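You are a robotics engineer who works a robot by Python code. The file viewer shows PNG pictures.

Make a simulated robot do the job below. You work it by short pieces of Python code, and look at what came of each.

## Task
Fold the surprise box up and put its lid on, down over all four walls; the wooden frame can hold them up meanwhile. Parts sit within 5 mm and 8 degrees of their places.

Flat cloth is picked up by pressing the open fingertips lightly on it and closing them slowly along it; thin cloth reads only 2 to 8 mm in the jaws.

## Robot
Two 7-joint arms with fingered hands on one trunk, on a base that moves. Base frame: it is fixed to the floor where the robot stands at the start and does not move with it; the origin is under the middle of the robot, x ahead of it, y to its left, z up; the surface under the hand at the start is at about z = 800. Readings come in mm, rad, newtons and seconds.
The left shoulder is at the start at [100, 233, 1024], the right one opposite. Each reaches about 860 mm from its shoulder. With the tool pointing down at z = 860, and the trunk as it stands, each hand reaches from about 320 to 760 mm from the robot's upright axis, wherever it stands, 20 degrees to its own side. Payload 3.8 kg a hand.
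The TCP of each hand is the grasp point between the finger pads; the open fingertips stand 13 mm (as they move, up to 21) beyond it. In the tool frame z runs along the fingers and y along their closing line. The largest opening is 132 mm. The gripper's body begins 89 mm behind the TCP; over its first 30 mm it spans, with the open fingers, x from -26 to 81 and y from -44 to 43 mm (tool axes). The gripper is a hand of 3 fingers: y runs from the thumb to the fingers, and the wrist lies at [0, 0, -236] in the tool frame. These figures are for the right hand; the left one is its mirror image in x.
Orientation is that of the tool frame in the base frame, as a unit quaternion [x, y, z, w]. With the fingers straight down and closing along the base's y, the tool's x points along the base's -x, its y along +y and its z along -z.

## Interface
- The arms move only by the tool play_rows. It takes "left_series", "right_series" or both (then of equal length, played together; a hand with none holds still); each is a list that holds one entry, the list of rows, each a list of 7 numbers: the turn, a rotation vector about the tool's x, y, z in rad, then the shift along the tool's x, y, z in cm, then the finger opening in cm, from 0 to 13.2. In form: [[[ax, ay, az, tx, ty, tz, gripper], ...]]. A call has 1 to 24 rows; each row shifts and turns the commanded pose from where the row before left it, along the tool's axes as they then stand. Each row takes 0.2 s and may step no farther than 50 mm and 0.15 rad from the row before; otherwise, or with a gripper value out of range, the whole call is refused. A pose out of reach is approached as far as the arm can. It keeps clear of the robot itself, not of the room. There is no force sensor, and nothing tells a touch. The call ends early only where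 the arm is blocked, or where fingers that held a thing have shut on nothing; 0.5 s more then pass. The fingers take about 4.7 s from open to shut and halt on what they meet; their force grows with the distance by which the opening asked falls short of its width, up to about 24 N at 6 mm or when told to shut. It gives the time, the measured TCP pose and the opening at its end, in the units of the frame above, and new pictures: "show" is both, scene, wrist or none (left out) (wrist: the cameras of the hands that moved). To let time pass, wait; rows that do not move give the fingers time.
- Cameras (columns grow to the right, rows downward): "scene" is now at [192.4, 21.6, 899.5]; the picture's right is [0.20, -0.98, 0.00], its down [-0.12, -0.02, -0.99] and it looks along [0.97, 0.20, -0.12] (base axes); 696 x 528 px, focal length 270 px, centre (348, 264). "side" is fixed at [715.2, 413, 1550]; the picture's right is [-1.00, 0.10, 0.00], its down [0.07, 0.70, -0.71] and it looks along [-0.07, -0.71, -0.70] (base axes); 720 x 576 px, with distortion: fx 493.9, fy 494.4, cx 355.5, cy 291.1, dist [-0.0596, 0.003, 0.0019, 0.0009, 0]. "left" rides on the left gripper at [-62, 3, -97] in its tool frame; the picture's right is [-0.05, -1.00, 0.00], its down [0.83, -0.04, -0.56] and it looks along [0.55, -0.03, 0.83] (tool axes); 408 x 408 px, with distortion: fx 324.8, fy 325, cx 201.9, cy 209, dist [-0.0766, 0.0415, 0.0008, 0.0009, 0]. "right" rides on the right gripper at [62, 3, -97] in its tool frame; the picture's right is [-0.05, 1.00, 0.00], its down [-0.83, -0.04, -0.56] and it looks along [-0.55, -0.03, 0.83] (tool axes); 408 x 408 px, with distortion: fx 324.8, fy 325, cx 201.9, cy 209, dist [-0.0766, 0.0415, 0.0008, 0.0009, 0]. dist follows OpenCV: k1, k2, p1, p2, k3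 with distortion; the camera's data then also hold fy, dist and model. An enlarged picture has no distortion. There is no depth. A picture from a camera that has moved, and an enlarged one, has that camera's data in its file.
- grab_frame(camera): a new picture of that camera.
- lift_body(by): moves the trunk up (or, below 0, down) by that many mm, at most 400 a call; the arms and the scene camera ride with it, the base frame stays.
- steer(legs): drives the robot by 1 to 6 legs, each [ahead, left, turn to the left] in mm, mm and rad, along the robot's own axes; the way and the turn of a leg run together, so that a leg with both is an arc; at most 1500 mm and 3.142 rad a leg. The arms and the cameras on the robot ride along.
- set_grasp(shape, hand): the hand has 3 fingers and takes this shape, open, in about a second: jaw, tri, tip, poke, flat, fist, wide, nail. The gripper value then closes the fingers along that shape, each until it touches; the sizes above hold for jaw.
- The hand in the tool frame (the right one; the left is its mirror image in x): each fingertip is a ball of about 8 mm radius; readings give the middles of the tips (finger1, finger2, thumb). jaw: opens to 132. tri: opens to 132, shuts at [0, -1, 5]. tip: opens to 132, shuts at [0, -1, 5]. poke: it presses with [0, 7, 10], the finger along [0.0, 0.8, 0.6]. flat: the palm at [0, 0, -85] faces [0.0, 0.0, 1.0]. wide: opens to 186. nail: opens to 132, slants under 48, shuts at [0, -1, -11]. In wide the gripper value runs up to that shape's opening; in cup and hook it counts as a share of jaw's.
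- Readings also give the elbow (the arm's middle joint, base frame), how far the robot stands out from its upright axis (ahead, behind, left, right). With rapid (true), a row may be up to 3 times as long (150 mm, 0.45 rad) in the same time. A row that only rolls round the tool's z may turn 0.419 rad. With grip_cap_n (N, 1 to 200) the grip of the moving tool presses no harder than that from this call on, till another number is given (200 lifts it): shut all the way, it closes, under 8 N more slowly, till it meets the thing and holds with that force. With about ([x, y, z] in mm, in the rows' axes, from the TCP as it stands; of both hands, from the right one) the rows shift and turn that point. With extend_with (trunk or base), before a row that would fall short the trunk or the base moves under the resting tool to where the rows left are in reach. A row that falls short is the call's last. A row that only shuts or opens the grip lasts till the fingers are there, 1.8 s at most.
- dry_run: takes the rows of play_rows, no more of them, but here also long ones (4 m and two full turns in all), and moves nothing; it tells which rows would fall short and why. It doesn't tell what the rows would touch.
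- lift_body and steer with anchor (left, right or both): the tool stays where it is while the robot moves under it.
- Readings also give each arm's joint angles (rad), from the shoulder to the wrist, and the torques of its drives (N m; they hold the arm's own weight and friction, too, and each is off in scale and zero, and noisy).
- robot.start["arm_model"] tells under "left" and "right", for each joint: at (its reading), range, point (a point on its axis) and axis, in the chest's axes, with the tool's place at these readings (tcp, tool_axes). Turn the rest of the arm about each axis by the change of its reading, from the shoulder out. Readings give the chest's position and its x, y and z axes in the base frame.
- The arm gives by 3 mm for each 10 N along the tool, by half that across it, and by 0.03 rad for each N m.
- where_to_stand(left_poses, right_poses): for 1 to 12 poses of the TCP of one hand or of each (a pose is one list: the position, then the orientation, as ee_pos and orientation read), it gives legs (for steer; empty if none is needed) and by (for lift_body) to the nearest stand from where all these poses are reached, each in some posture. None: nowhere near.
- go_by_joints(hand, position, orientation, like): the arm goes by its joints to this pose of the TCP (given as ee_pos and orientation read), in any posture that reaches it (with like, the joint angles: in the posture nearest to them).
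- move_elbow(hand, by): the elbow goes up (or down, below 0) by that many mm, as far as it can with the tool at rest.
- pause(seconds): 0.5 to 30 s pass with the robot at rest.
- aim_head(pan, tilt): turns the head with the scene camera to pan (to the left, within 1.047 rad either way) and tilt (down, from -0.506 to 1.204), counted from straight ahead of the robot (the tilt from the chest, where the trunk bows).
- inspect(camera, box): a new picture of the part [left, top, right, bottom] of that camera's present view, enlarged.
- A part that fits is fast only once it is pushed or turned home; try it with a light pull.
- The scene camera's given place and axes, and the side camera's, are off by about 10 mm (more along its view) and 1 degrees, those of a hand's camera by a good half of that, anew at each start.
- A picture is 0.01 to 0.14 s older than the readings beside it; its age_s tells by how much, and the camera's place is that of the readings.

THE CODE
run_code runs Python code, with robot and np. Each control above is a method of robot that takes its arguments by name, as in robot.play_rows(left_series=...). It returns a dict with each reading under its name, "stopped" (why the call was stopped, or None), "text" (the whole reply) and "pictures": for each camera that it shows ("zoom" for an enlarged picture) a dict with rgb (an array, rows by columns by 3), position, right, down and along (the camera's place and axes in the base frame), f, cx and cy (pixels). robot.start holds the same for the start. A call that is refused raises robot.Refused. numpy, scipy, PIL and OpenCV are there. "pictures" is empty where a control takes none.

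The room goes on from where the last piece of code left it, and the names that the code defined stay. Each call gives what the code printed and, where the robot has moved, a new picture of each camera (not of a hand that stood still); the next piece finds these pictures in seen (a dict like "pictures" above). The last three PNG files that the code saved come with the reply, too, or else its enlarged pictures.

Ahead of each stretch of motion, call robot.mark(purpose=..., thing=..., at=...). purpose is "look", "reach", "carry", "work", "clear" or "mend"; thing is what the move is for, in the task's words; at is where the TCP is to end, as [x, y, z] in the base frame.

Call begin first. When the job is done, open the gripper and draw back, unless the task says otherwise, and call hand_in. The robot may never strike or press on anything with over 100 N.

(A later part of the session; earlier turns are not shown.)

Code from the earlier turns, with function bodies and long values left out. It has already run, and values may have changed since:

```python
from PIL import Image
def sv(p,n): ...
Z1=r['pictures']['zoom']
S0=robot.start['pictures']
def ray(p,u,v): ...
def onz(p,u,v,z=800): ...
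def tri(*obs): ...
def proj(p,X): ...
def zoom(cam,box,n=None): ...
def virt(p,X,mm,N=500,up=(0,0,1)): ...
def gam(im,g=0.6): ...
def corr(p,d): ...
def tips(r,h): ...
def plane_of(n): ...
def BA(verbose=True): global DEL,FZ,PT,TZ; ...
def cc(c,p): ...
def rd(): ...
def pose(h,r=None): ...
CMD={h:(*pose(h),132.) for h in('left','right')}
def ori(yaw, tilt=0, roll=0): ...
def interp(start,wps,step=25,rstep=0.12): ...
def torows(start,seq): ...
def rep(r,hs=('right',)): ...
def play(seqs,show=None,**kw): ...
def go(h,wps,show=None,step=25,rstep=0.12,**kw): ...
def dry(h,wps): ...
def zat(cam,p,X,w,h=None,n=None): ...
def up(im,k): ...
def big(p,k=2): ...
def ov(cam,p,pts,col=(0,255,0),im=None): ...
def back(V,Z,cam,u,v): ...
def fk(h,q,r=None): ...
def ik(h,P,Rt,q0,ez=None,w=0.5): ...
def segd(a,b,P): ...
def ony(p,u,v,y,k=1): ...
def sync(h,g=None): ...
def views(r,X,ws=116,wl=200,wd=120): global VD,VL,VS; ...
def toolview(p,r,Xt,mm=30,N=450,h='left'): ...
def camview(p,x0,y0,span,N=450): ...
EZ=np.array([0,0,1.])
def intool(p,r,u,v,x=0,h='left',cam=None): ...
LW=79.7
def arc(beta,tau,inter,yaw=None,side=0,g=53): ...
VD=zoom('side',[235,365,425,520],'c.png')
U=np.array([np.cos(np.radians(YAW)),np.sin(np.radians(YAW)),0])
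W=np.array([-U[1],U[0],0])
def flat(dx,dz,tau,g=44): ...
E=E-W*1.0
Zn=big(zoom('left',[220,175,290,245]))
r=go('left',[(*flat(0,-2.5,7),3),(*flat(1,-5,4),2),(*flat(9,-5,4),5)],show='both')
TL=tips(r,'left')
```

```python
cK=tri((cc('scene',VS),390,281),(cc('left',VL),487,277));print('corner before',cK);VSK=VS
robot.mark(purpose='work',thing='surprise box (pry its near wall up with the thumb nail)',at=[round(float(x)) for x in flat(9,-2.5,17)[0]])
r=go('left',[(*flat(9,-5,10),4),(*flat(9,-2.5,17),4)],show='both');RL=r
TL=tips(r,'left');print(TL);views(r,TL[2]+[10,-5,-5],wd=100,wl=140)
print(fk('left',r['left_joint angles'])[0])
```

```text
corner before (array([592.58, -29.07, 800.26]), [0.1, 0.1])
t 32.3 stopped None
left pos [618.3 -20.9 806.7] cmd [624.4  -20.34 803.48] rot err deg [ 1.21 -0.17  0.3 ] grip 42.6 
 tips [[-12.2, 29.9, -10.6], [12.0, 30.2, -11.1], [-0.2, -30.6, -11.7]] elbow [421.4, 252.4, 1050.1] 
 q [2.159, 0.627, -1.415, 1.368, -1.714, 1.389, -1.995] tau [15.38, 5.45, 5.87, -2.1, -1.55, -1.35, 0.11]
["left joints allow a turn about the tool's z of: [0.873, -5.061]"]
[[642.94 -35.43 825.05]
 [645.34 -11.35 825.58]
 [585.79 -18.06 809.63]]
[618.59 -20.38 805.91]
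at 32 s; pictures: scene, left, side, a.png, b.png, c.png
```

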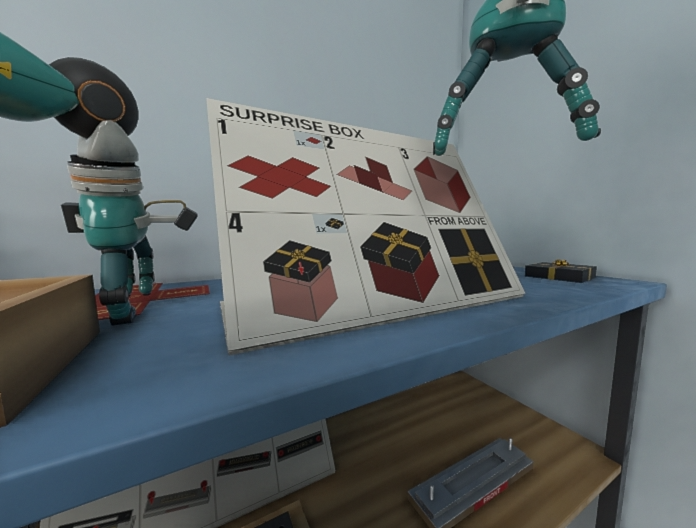

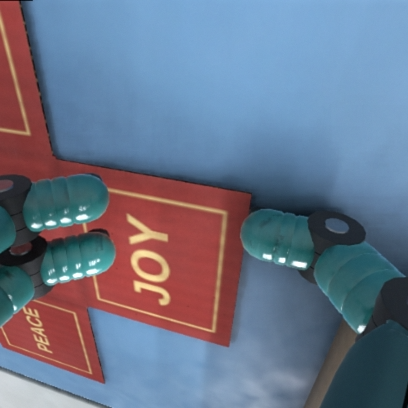

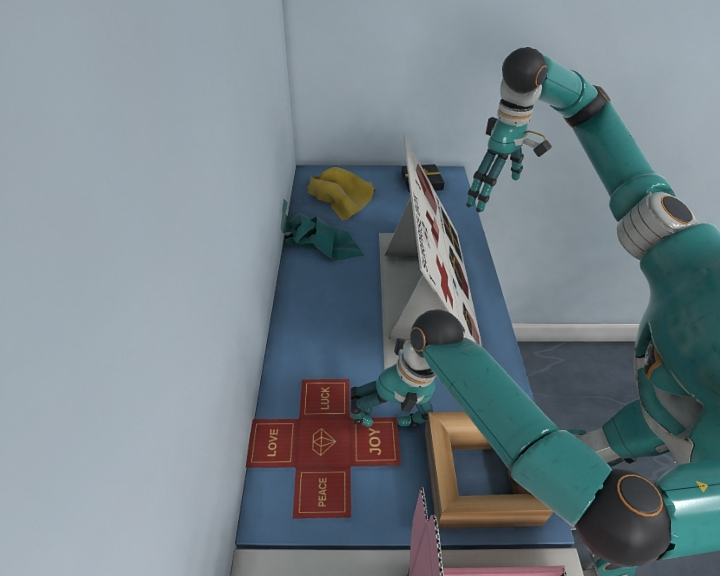

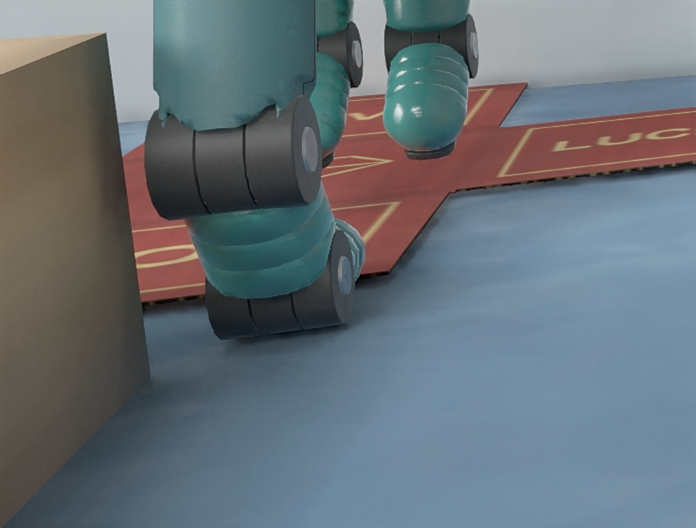

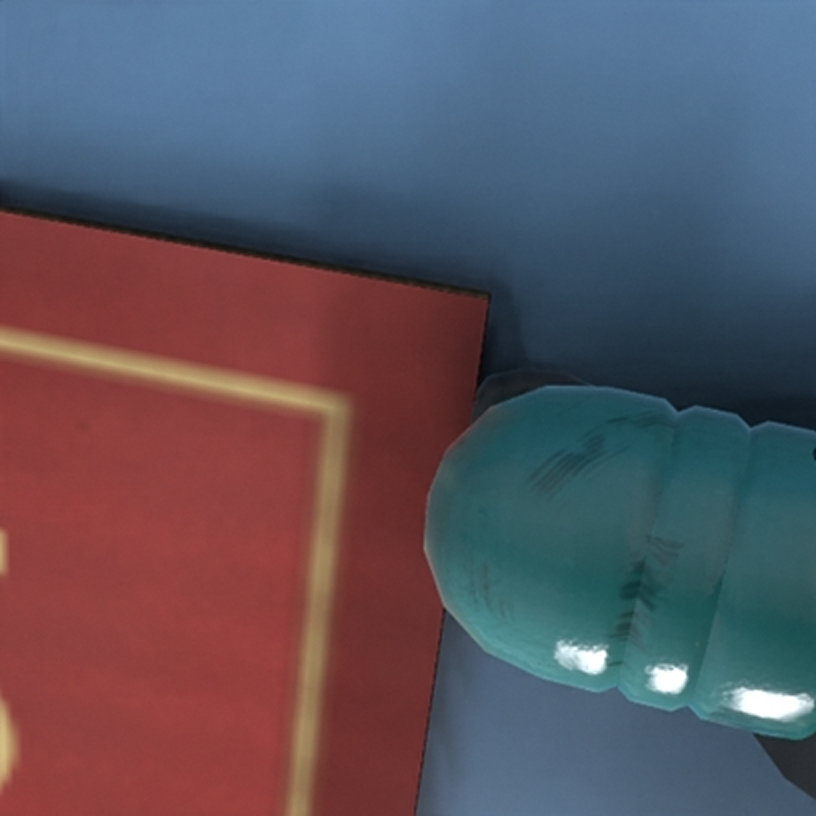

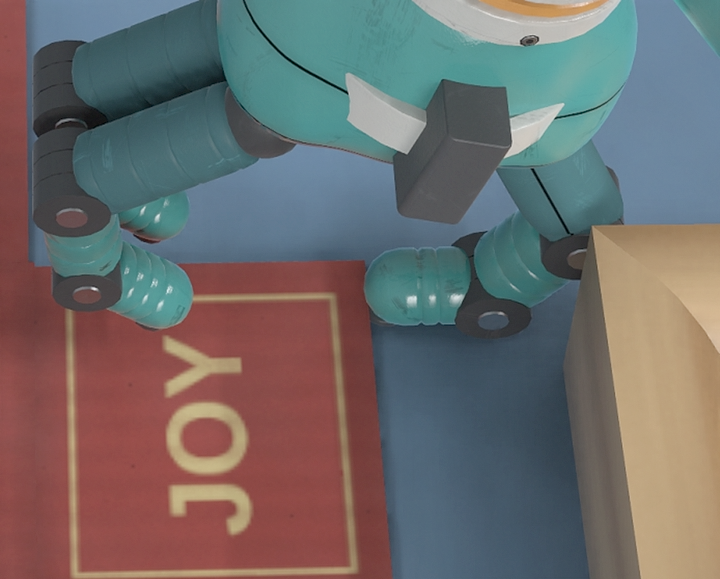

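```python
print('corner',tri((cc('scene',VS),388,270),(cc('left',VL),488,297)),tri((cc('scene',VS),388,270),(cc('side',VD),364,261)))
print('hinge',tri((cc('scene',VS),449,192),(cc('side',VD),35,265)))
Zs=zoom('scene',[100,245,216,333]);Image.fromarray(gam(up(Zs['rgb'],2),0.7)).save('a.png')
Zn=big(zoom('left',[220,175,290,245]));Image.fromarray(gam(Zn['rgb'],0.55)).save('b.png')
VD=zoom('side',[235,365,425,520],'c.png')
```

```text
corner (array([591.36, -30.06, 802.62]), [0.4, 0.4]) (array([592.7 , -29.92, 802.67]), [0.4, 0.4])
hinge (array([671.65, -36.73, 801.75]), [0.5, 0.5])
at 32 s; pictures: a.png, b.png, c.png
```

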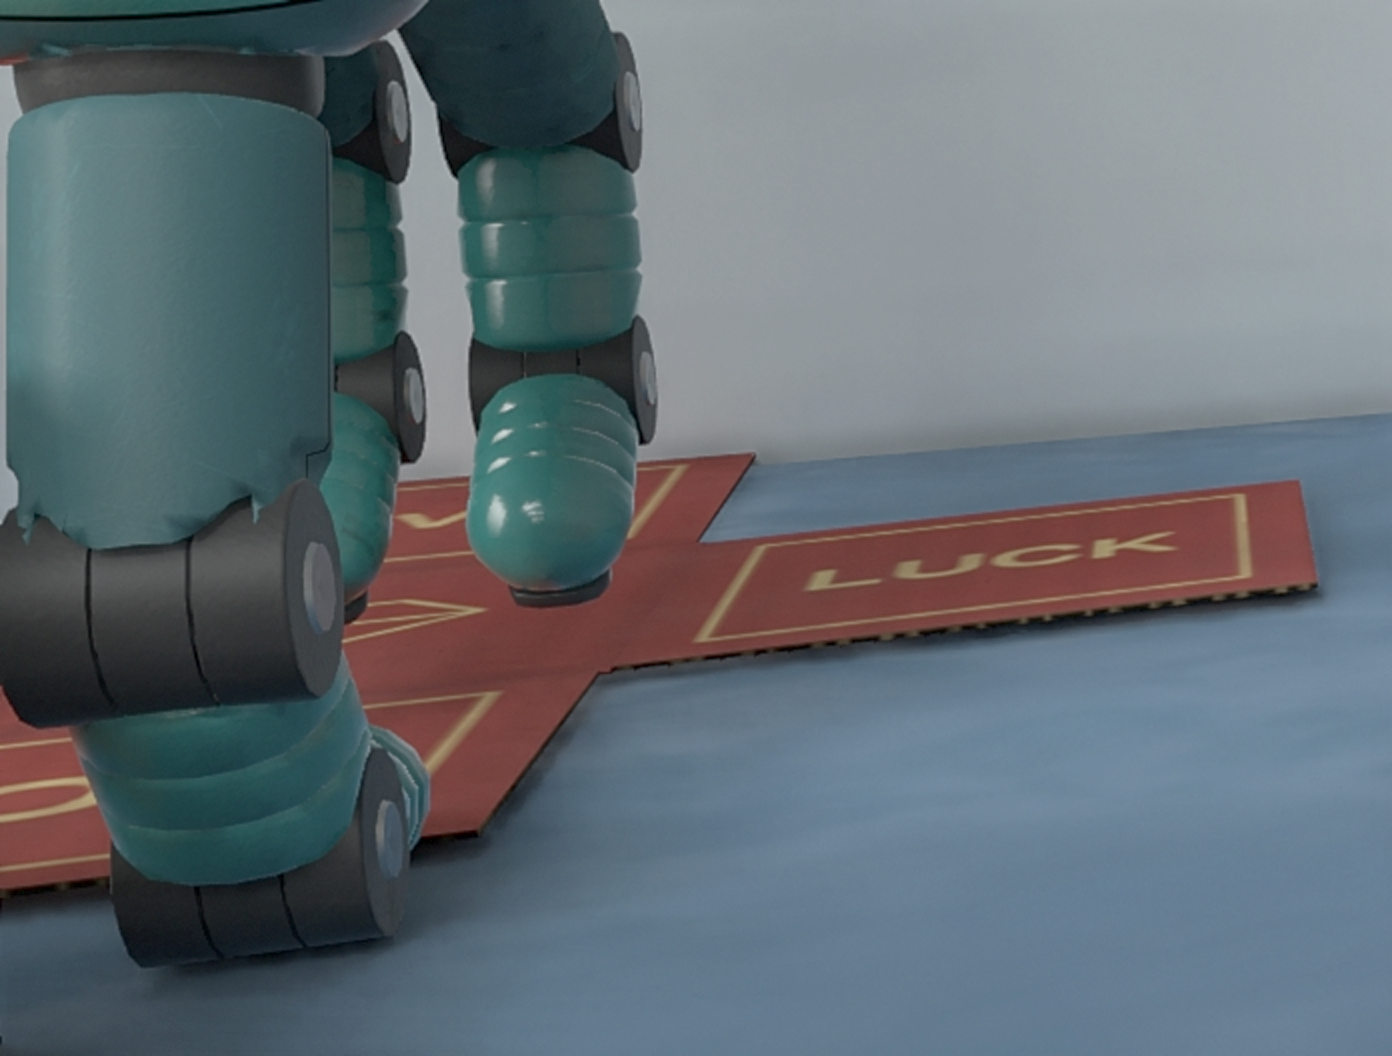

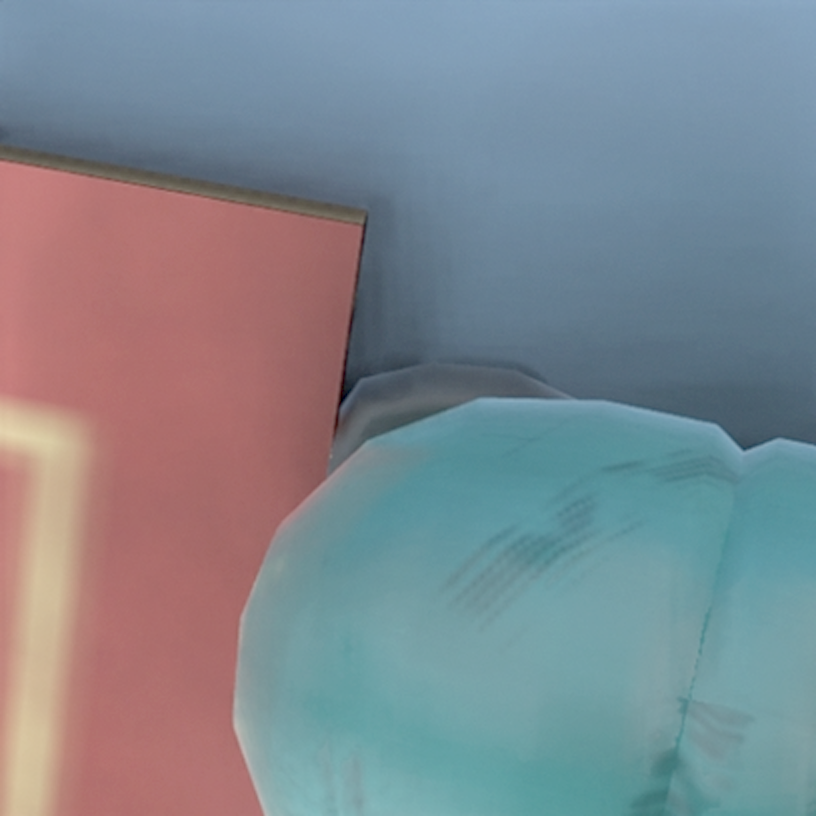

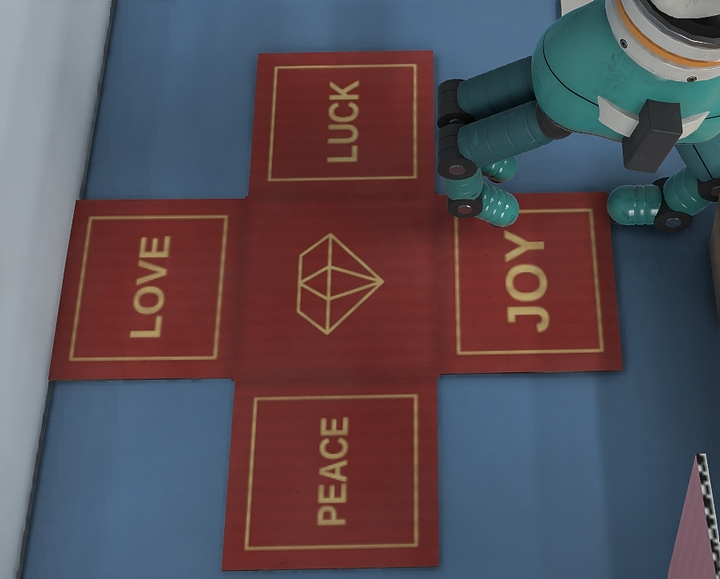

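```python
E0=E+U*3.7-EZ*1.5;H=E0+U*LW
robot.mark(purpose='work',thing='surprise box (raise its near wall with the thumb nail)',at=[round(float(x)) for x in arc(75,42,3,g=44)[0]])
seq=[arc(b,t,i,g=44) for b,t,i in[(2.5,17.3,4.6),(5,17.6,4),(8.5,18,3.5),(13,18.5,3.3)]]
r=play({'left':seq},show='both');RM=r
TL=tips(r,'left');print(TL);views(r,TL[2]+[10,-5,-5],ws=140,wd=200)
Zs=zoom('scene',[100,245,216,333]);Image.fromarray(gam(up(Zs['rgb'],1.5),0.7)).save('a.png')
```

```text
t 33.4 stopped None
left pos [620.9 -19.6 822. ] cmd [624.2  -20.32 822.33] rot err deg [ 0.49 -0.14  0.15] grip 42.7 
 tips [[-12.2, 29.9, -10.6], [12.0, 30.2, -11.1], [0.5, -29.0, -13.3]] elbow [420.1, 258.6, 1056.5] 
 q [2.182, 0.648, -1.412, 1.405, -1.731, 1.395, -1.969] tau [16.75, 4.67, 7.23, -1.66, -0.99, -0.68, 0.06]
["left joints allow a turn about the tool's z of: [1.047, -5.061]"]
[[644.86 -34.   841.34]
 [647.17  -9.91 841.88]
 [589.38 -16.23 825.68]]
at 33 s; pictures: scene, left, side, b.png, c.png, a.png
```

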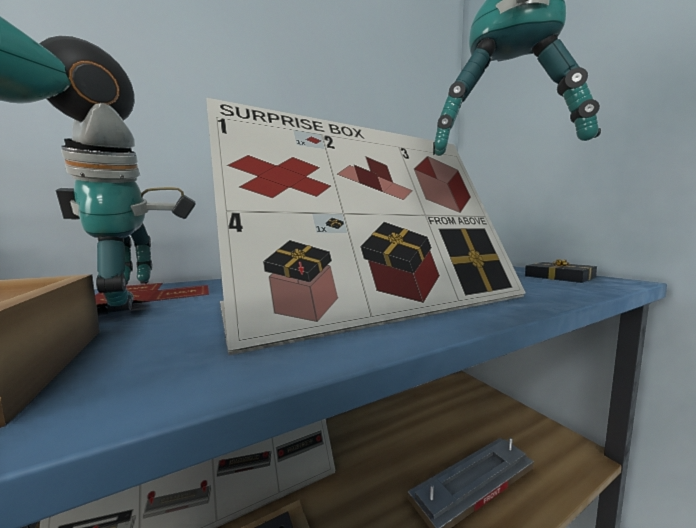

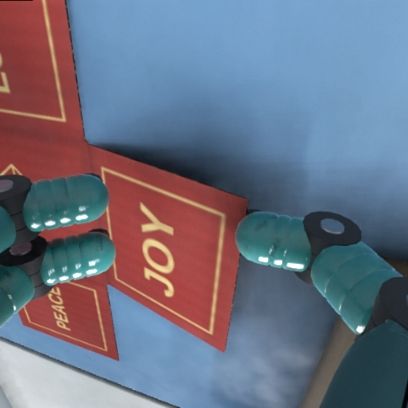

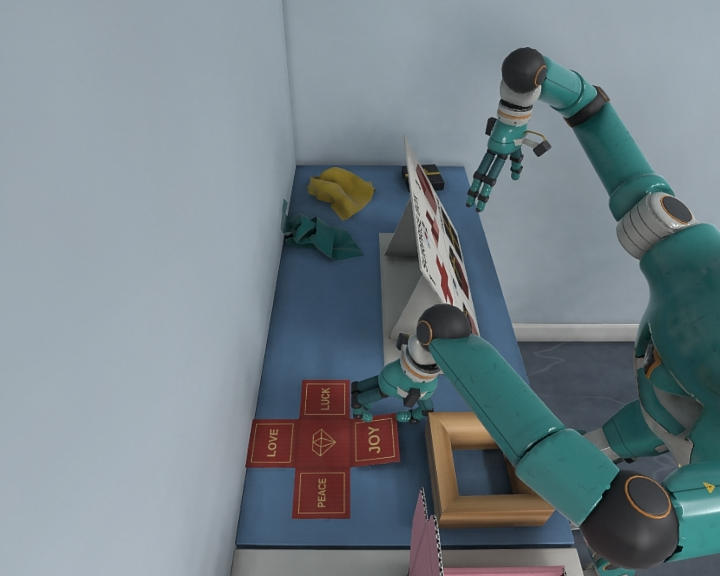

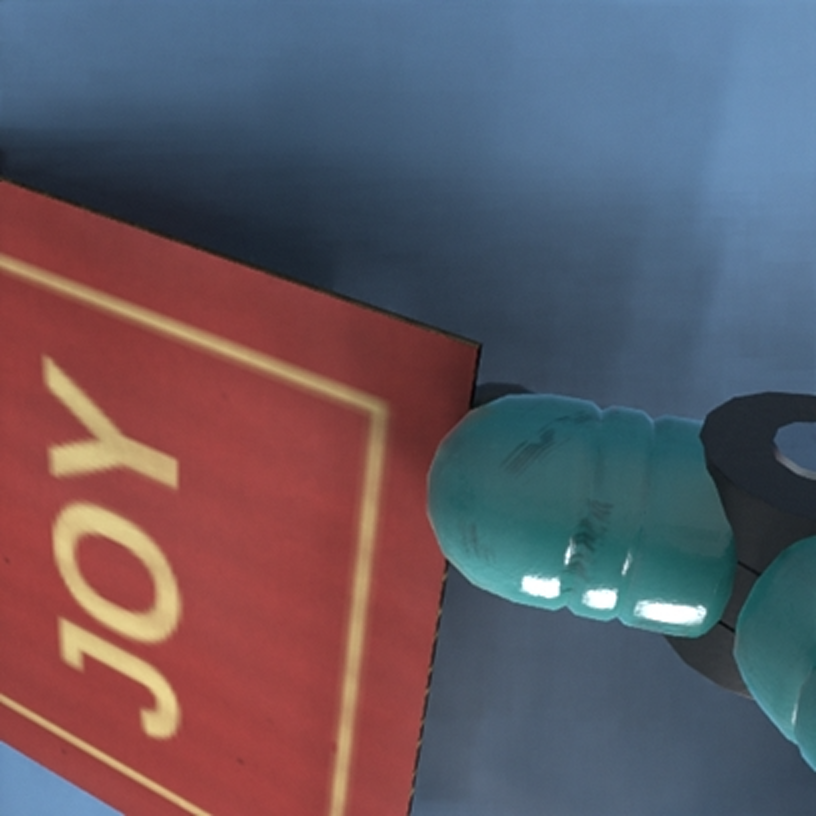

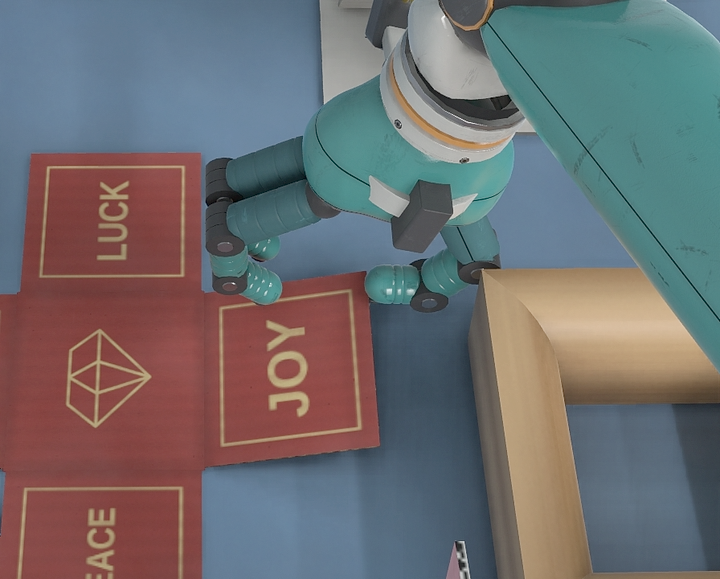

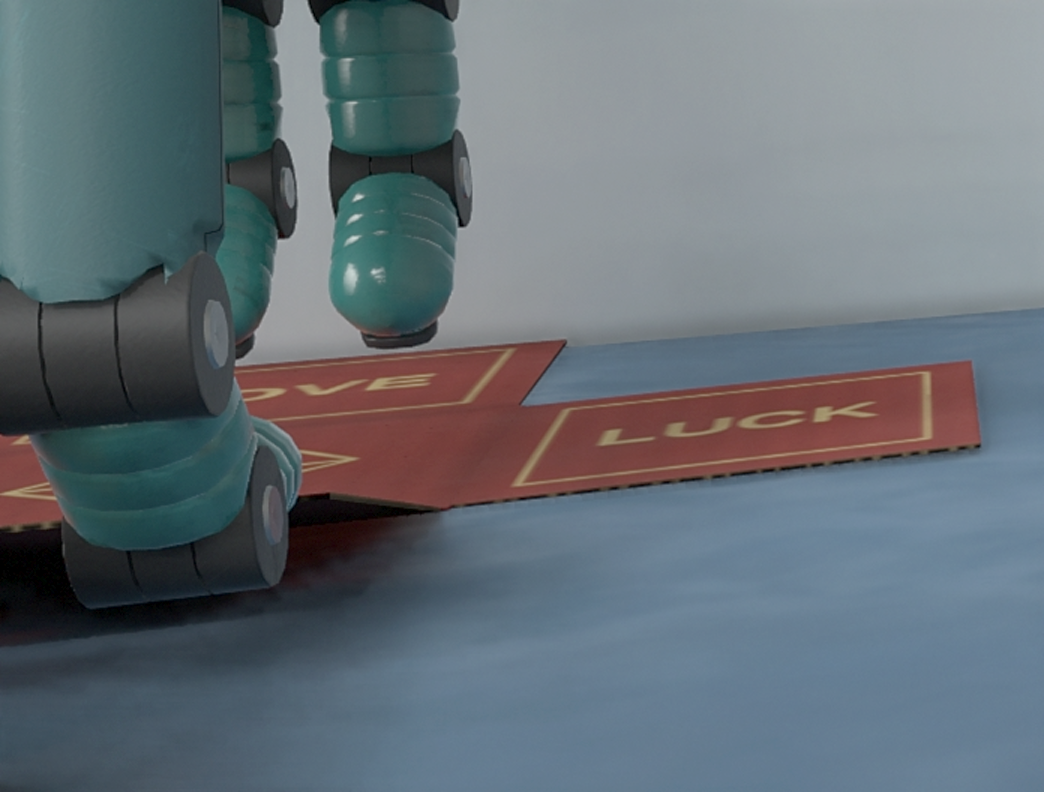

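```python
bs=np.linspace(13,68,10)[1:]
seq=[arc(b,np.interp(b,[13,68],[18.5,46]),np.interp(b,[13,50,68],[3.3,4.3,4.3]),g=44) for b in bs]
r=play({'left':seq},show='both');RN=r
TL=tips(r,'left');print(TL);views(r,TL[2]+[10,-5,-15],ws=160,wd=200)
```

```text
t 35.7 stopped None
left pos [661.  -23.1 888.4] cmd [664.43 -23.84 885.95] rot err deg [ 0.17 -0.07  0.16] grip 43.0 
 tips [[-12.2, 29.9, -10.6], [12.0, 30.2, -11.1], [0.3, -31.9, -10.8]] elbow [414.3, 277.6, 1080.4] 
 q [2.246, 0.731, -1.478, 1.663, -2.189, 1.307, -1.667] tau [15.05, 4.65, 7.4, -0.92, -0.67, -0.26, 0.14]
["left joints allow a turn about the tool's z of: [1.571, -5.236]"]
[[673.08 -36.48 917.22]
 [675.11 -12.36 917.81]
 [631.18 -20.08 873.04]]
at 36 s; pictures: scene, left, side, a.png, b.png, c.png
```

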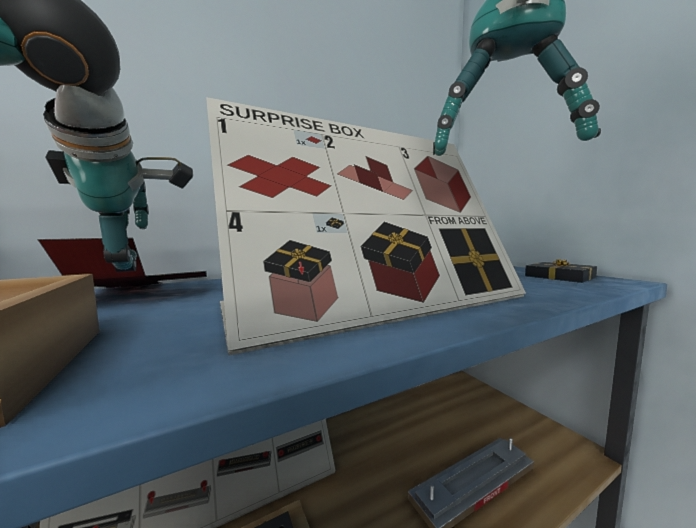

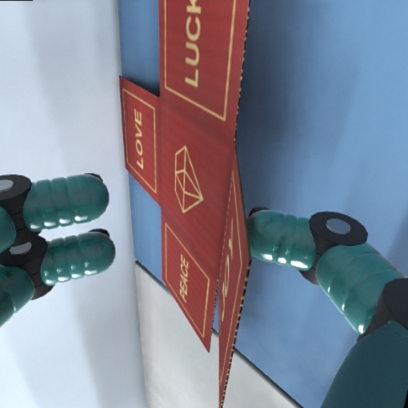

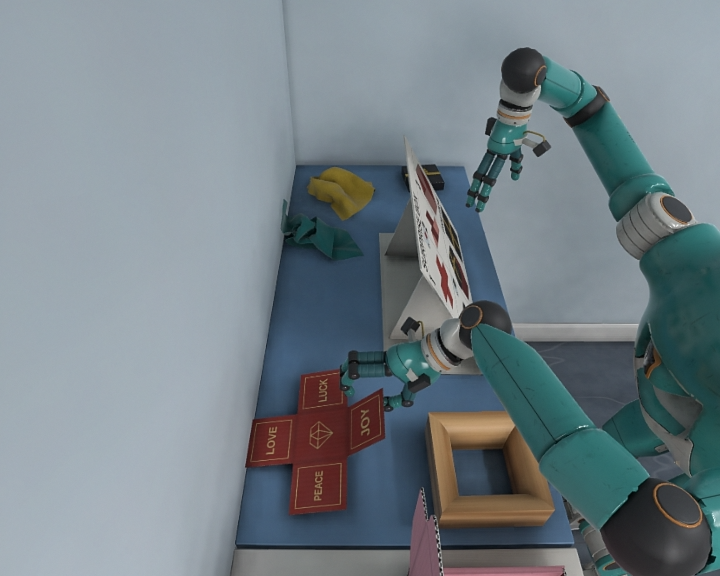

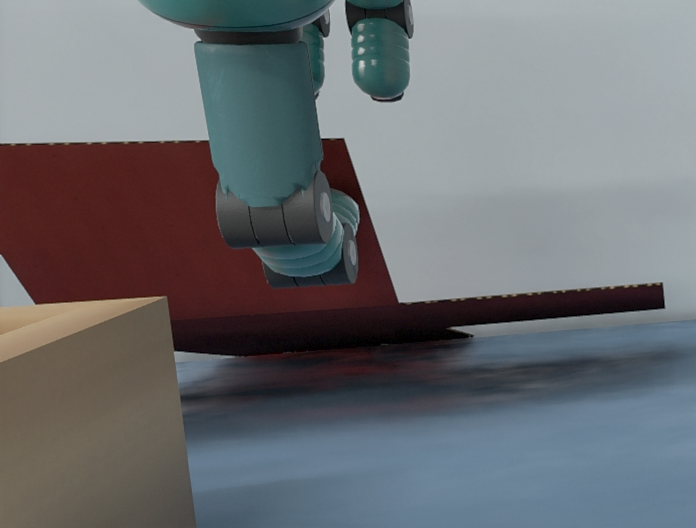

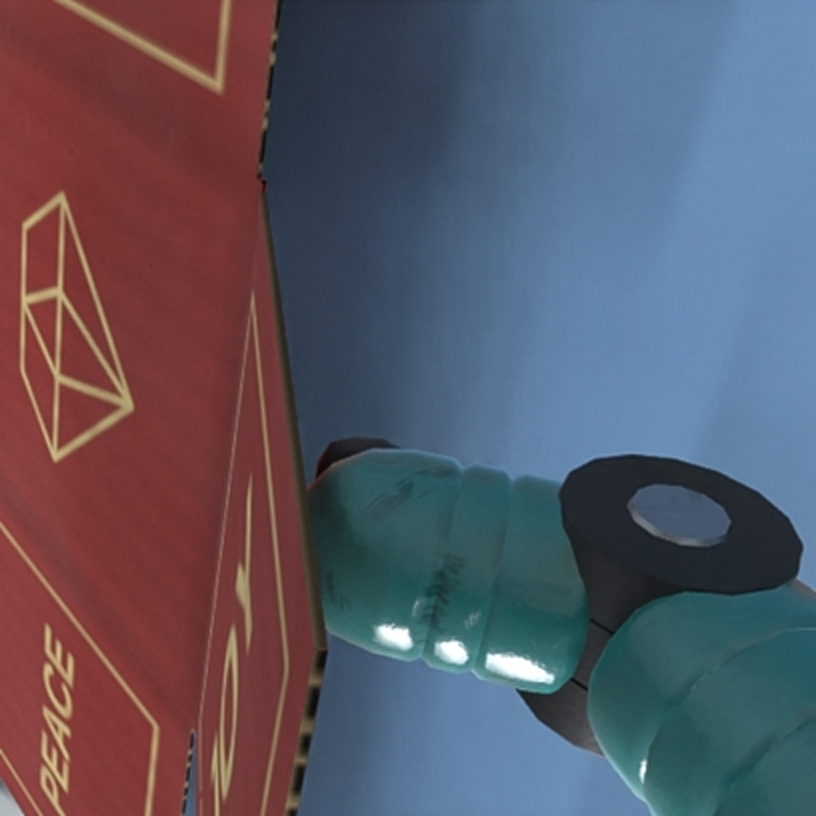

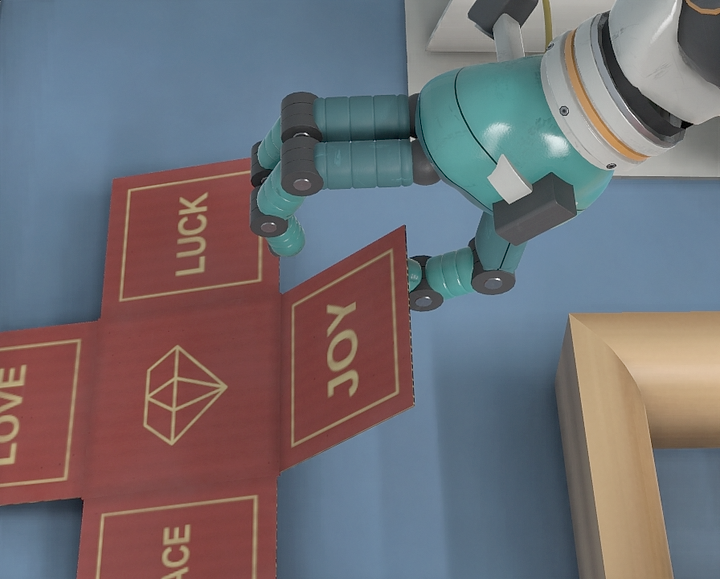

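```python
sD=cc('side',VD);sV=cc('scene',VS);sL=cc('left',VL);sR=cc('scene',r['pictures']['scene'])
a0=tri((sV,344,139),(sD,405,225),(sL,325,652));a1=tri((sR,38,239),(sD,415,405));h0=tri((sV,398,304),(sD,283,295),(sL,263,182));h1=tri((sD,281,471),(sL,195,730))
print(a0,a1,h0,h1,sep='\n')
a0,a1,h0,h1=a0[0],a1[0],h0[0],h1[0]
w=(a1-a0)/np.linalg.norm(a1-a0);l=(h0-a0)/np.linalg.norm(h0-a0);n=np.cross(l,w);print(w,l,n,np.degrees(np.arcsin(-l[2])))
for t in TL: print((t-a0)@w,(t-a0)@l,(t-a0)@n)
P,R=pose('left');print(R.inv().apply([w,l,n]),R.inv().apply([a0-P,h0-P]))
VD=zoom('side',[235,365,425,520],'c.png')
```

```text
(array([621.  , -29.05, 897.06]), [0.2, 0.4, 0.4])
(array([629.2 ,  57.94, 897.49]), [0.0, 0.0])
(array([675.59, -34.86, 839.31]), [0.7, 0.1, 0.7])
(array([683.66,  52.92, 840.69]), [0.5, 0.5])
[0.09 1.   0.  ] [ 0.69 -0.07 -0.72] [ 0.72 -0.07  0.69] 46.449241563701115
-2.407419010738461 21.609327903462987 51.97557207332472
21.793770108131813 20.81153187635781 52.12533830939915
9.760211989084906 23.721897201892727 -9.84547217305291
[[ 1.    0.01  0.  ]
 [-0.01 -0.04  1.  ]
 [-0.01  1.    0.04]] [[ -9.51 -21.17 -34.23]
 [-10.46 -24.34  45.37]]
at 36 s; pictures: c.png
```

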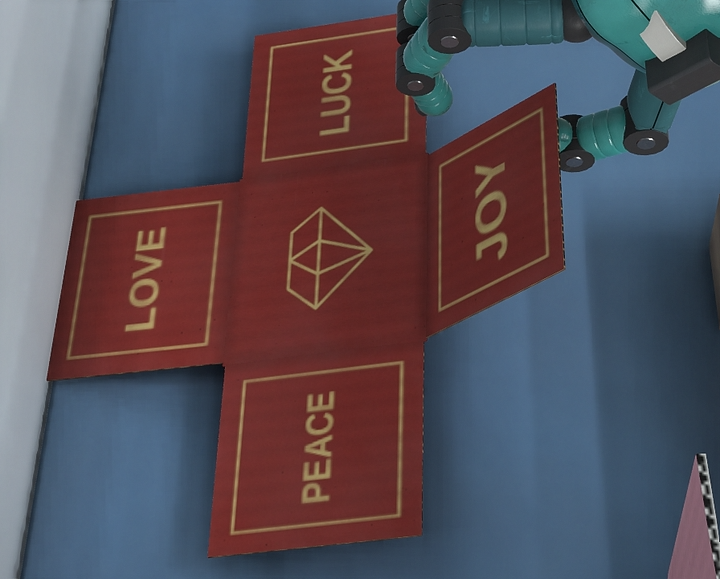

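```python
P0,R0,_=CMD['left'];ty=R0.apply([0,1,0])
robot.mark(purpose='reach',thing='surprise box (pinch its near wall)',at=[round(float(x)) for x in P0-ty*21+W*6])
r=go('left',[(P0-ty*21+W*6,None,0,9),(P0-ty*21+W*6,None,0,2)],show='both',grip_cap_n=12);RO=r
TL=tips(r,'left');print(TL);views(r,TL[2]+[10,-5,-5],ws=160,wd=150)
```

```text
t 38.4 stopped None
left pos [650.6 -14.8 872.4] cmd [650.42 -16.59 870.84] rot err deg [ 0.17 -0.07  0.16] grip 0.0 
 tips [[-11.8, 4.5, -11.6], [11.6, 5.6, -11.4], [-0.7, -8.3, -12.4]] elbow [417.0, 286.1, 1073.7] 
 q [2.22, 0.756, -1.492, 1.737, -2.224, 1.318, -1.614] tau [15.03, 3.5, 7.51, -1.16, -0.64, -0.23, 0.07]
["left joints allow a turn about the tool's z of: [1.92, -5.236]"]
[[644.37 -26.1  883.7 ]
 [647.39  -2.88 884.37]
 [635.92 -14.18 875.09]]
at 38 s; pictures: scene, left, side, a.png, b.png, c.png
```

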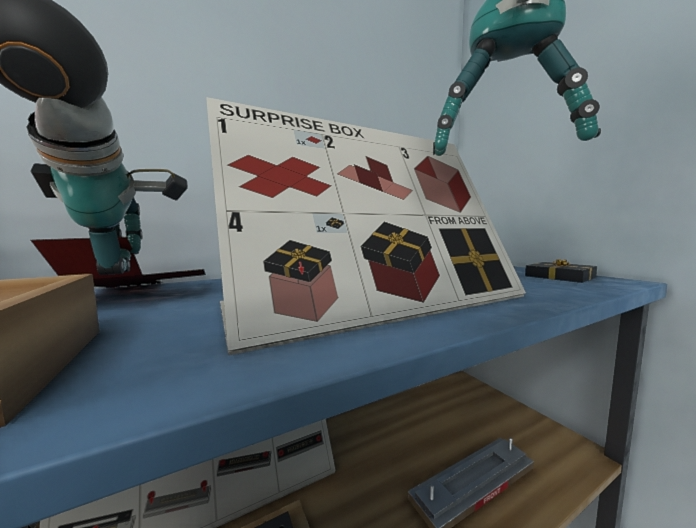

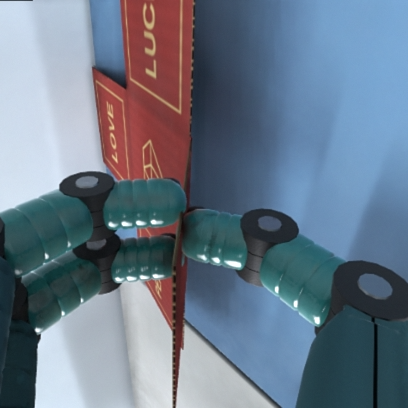

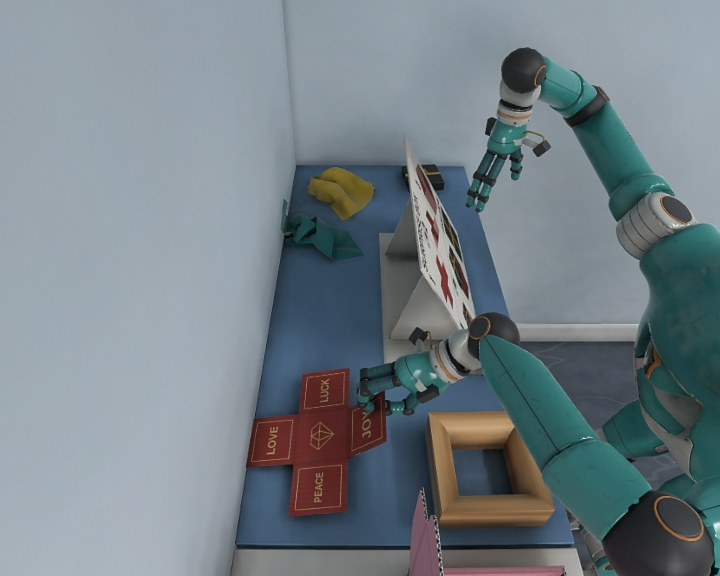

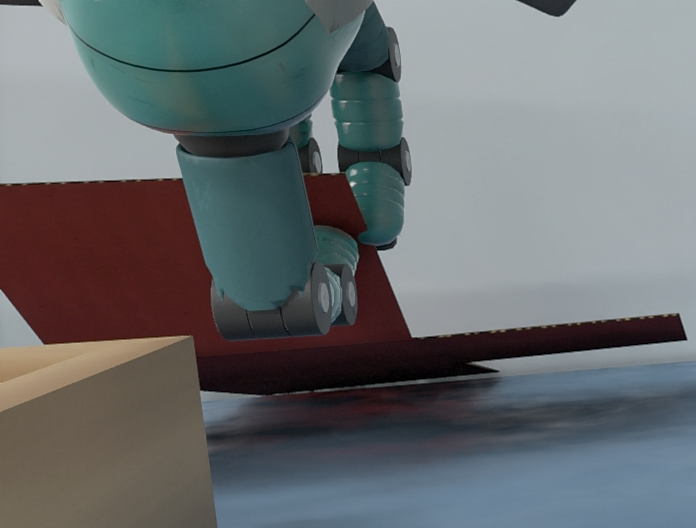

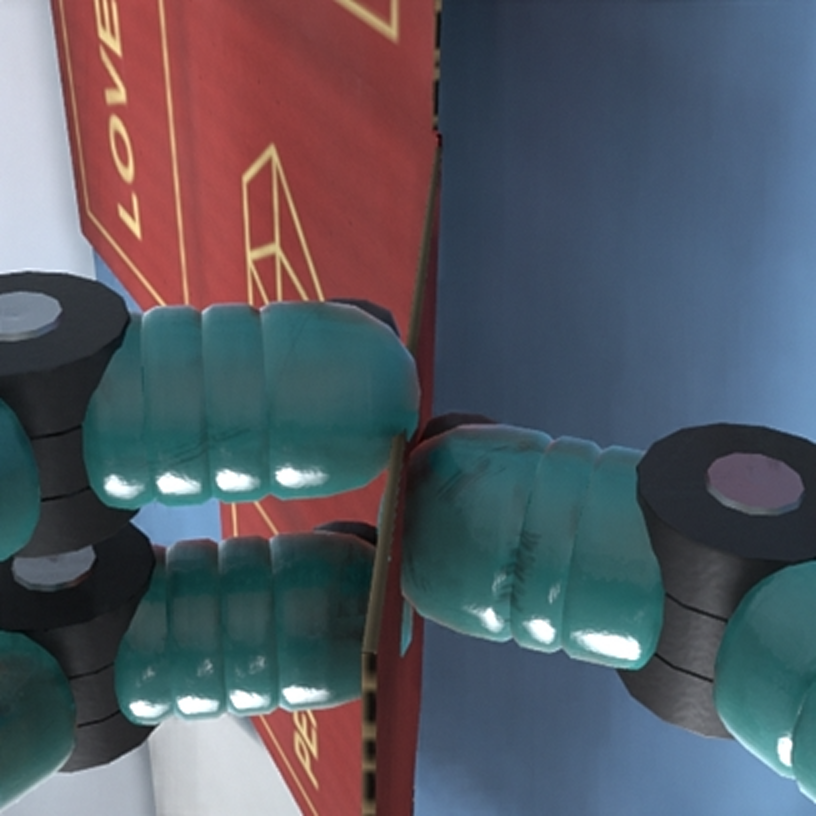

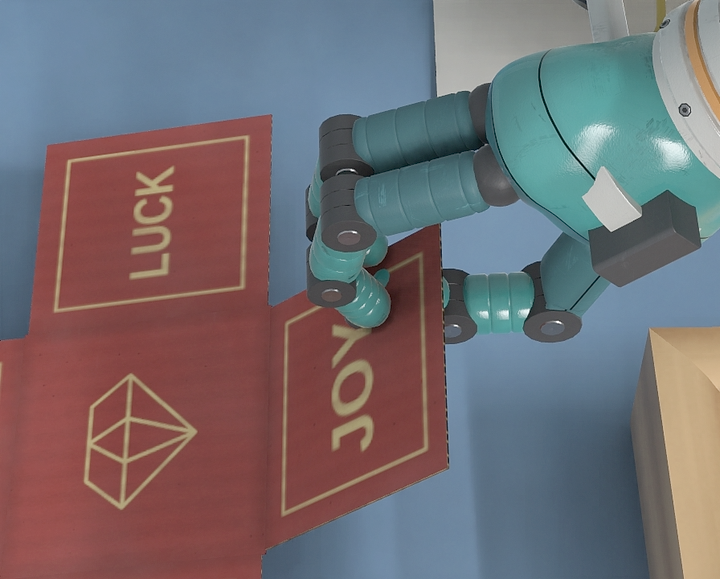

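```python
sD=cc('side',VD);sV=cc('scene',VS);sL=cc('left',VL);sR=cc('scene',r['pictures']['scene'])
a0=tri((sV,347,173),(sD,441,226),(sL,370,655));a1=tri((sR,31,239),(sD,450,469));h0=tri((sV,412,339),(sD,273,308),(sL,438,140))
print(a0,a1,h0,sep='\n');a0,a1,h0=a0[0],a1[0],h0[0]
w=(a1-a0)/np.linalg.norm(a1-a0);l=(h0-a0)/np.linalg.norm(h0-a0);n=np.cross(l,w);print(w,l,n,np.degrees(np.arcsin(-l[2])))
for t in TL: print((t-a0)@w,(t-a0)@l,(t-a0)@n)
P,R=pose('left');print(R.inv().apply([w,l,n]));Ht=R.inv().apply(h0+(a1-a0)/2-P);wt=R.inv().apply(w);print('hinge mid in tool',Ht)
print('LUCK',tri((sV,680,314),(sD,272,115)),tri((sV,687,340),(sD,48,145)))
FC=np.mean([PT['f%d'%i] for i in range(4)],0);fu=(PT['f0']+PT['f3']-PT['f1']-PT['f2']);fu/=np.linalg.norm(fu);fw=(PT['f2']+PT['f3']-PT['f1']-PT['f0']);fw/=np.linalg.norm(fw)
FY=np.degrees((np.arctan2(fu[1],fu[0])+np.arctan2(-fw[0],fw[1]))/2);fu=np.array([np.cos(np.radians(FY)),np.sin(np.radians(FY)),0]);fw=np.cross(EZ,fu);print(FC,FY)
print('pink box',tri((cc('scene',S0['scene']),174,280),(cc('left',S0['left']),88,108)),tri((cc('scene',S0['scene']),174,280),(cc('side',Z1),686,528)),onz(cc('scene',S0['scene']),176,332,TZ))
ZF=zoom('side',[405,395,575,535],'a.png')
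for tau in(25,32,40):
    Rr=ori(FY,tau);Pp=FC-fu*44.5+EZ*2-Rr.apply(Ht);q,e=ik('left',Pp,Rr,np.array(r['left_joint angles']));print(tau,Pp,q,e,fk('left',q)[2][[3,5]])
    dry('left',[((560,30,960),ori(FY,46),0),((470,50,940),ori(FY,tau+3),0),(Pp,Rr,0)])
```

```text
(array([618.48, -23.13, 898.08]), [1.0, 0.9, 0.3])
(array([628.12,  63.53, 897.42]), [0.5, 0.5])
(array([673.42, -31.61, 841.22]), [0.6, 0.4, 0.6])
[ 0.11  0.99 -0.01] [ 0.69 -0.11 -0.72] [ 0.71 -0.07  0.7 ] 45.65074960430622
0.023449717415283136 28.490416160239672 8.595181125601766
23.430631462261406 27.61135216902822 9.497737640491252
11.000445718506748 27.53621606444388 -4.313074481543169
[[ 1.    0.01  0.02]
 [-0.04 -0.03  1.  ]
 [-0.01  1.    0.03]]
hinge mid in tool [28.87 -5.11 40.02]
LUCK (array([ 666.88, -112.21,  843.94]), [0.0, 0.0]) (array([ 751.18, -122.02,  822.29]), [0.2, 0.2])
[476.82  86.41 861.55] -4.78632468921442
pink box (array([421.78, 249.31, 855.48]), [2.2, 2.2]) (array([417.58, 244.43, 855.71]), [1.6, 1.6]) [421.15 249.1  799.83]
25 [417.83  62.38 901.98] [ 2.39  1.05 -1.34  2.38 -1.62  1.54 -1.35] 0.0011156985141125724 [[ 371.65  363.89 1140.76]
 [ 318.34   70.72 1116.22]]
['every row is in reach', 'left fingertips at the last pose, as now bent (base frame): [[415.0, 51.0, 916.0], [417.0, 75.0, 916.0], [403.0, 64.0, 910.0]]']
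32 [413.25  62.76 900.19] [ 2.4   1.02 -1.37  2.48 -1.74  1.58 -1.22] 0.001283518685761161 [[ 374.17  356.53 1142.97]
 [ 288.48   73.22 1100.67]]
['every row is in reach', 'left fingertips at the last pose, as now bent (base frame): [[409.0, 52.0, 914.0], [411.0, 76.0, 914.0], [398.0, 65.0, 907.0]]']
40 [408.33  63.17 897.49] [ 2.04  0.82 -1.02  2.51 -1.95  2.01 -1.24] 14.941855360044746 [[ 411.18  322.47 1038.62]
 [ 269.45   63.34 1085.08]]
['left hand would fall short: row 3 (row 3: joint 4, 6 at its end (1 is at the shoulder); short by 28.0 mm and 0.017 rad; the last pose is in reach with the trunk moved by -100.0 mm; with extend_with the robot looks for a place from which the rows are in reach)', 'left fingertips at the last pose, as now bent (base frame): [[402.0, 52.0, 911.0], [404.0, 76.0, 911.0], [393.0, 65.0, 902.0]]']
at 38 s; pictures: scene, side, a.png
```

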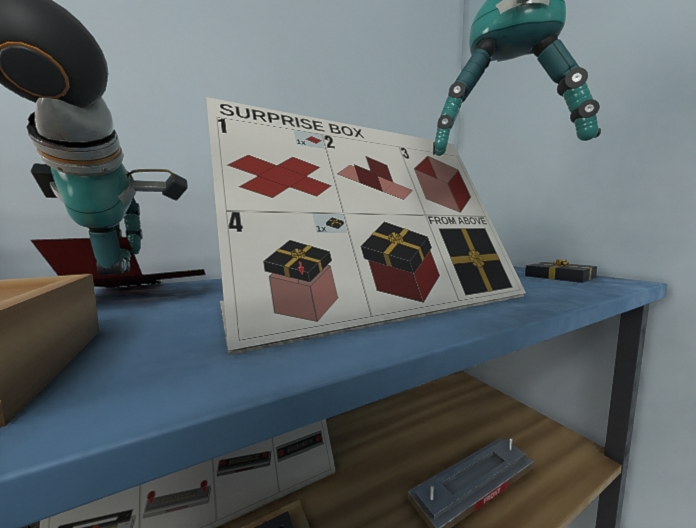

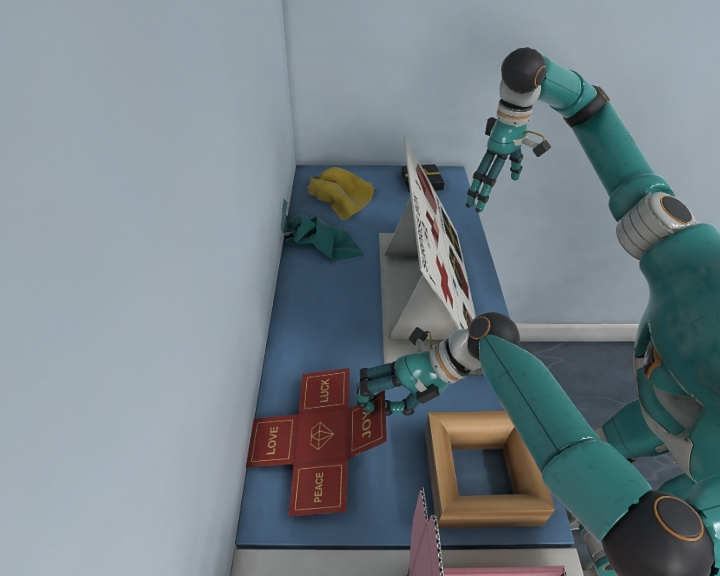

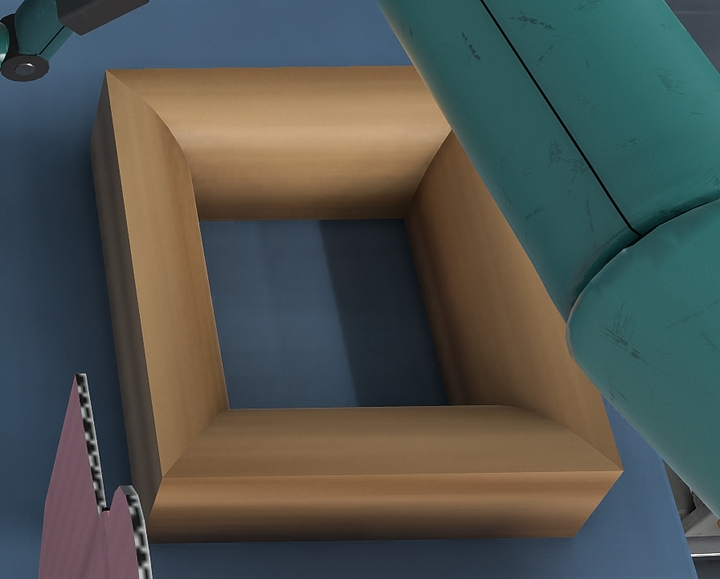

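```python
dg=(PT['f0']-FC);dg[2]=0;nn=np.cross(dg,EZ)
for c in[(107,70),(130,85),(150,103),(175,137),(190,170),(200,219)]:
    o,d=ray(cc('side',ZF),*c);X=o+d*((FC-o)@nn)/(d@nn);print(round((X-FC)@fu,1),round(X[2]-TZ,1),end=' | ')
X=onz(cc('side',ZF),404,218,TZ);print((X-FC)@fu,(X-FC)@fw)
def hp(X,tau,yaw=FY+1,g=0):
    Rr=ori(yaw,tau);return (np.array(X,float)-Rr.apply(Ht),Rr,g)
HF=FC-fu*44.5
robot.mark(purpose='carry',thing='surprise box (onto the wooden frame)',at=[round(float(x)) for x in hp(HF,30)[0]])
r=go('left',[(*hp((650,32,872),46),2),(*hp((600,45,900),45),2),(*hp((540,52,910),42),2),(*hp((490,65,898),37),2),(*hp((455,83,882),32),2),(*hp(HF+EZ*8,30),2)],show='both');RP=r
VD=zoom('side',[370,350,620,550],'a.png');VS=zoom('scene',[0,180,230,380],'b.png');VL=big(zoom('left',[0,0,408,408]));sv(VL,'c.png')
```

```text
79.4 63.2 | 71.4 64.9 | 64.2 63.2 | 54.4 53.8 | 47.6 40.0 | 40.8 12.6 | -46.35614340519679 -46.2835025082736
t 41.3 stopped None
left pos [414.4  64.  907.6] cmd [415.02  62.34 906.76] rot err deg [-0.17  0.09  0.35] grip 0.0 
 tips [[-11.6, 4.2, -12.4], [11.6, 5.6, -11.4], [0.3, -8.9, -13.7]] elbow [375.2, 358.7, 1136.1] 
 q [2.374, 1.021, -1.3, 2.442, -1.686, 1.616, -1.257] tau [11.04, 2.26, 5.83, -2.33, -0.37, -0.01, 0.08]
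["left joints allow a turn about the tool's z of: [1.745, -4.189]"]
at 41 s; pictures: scene, left, side, a.png, b.png, c.png
```

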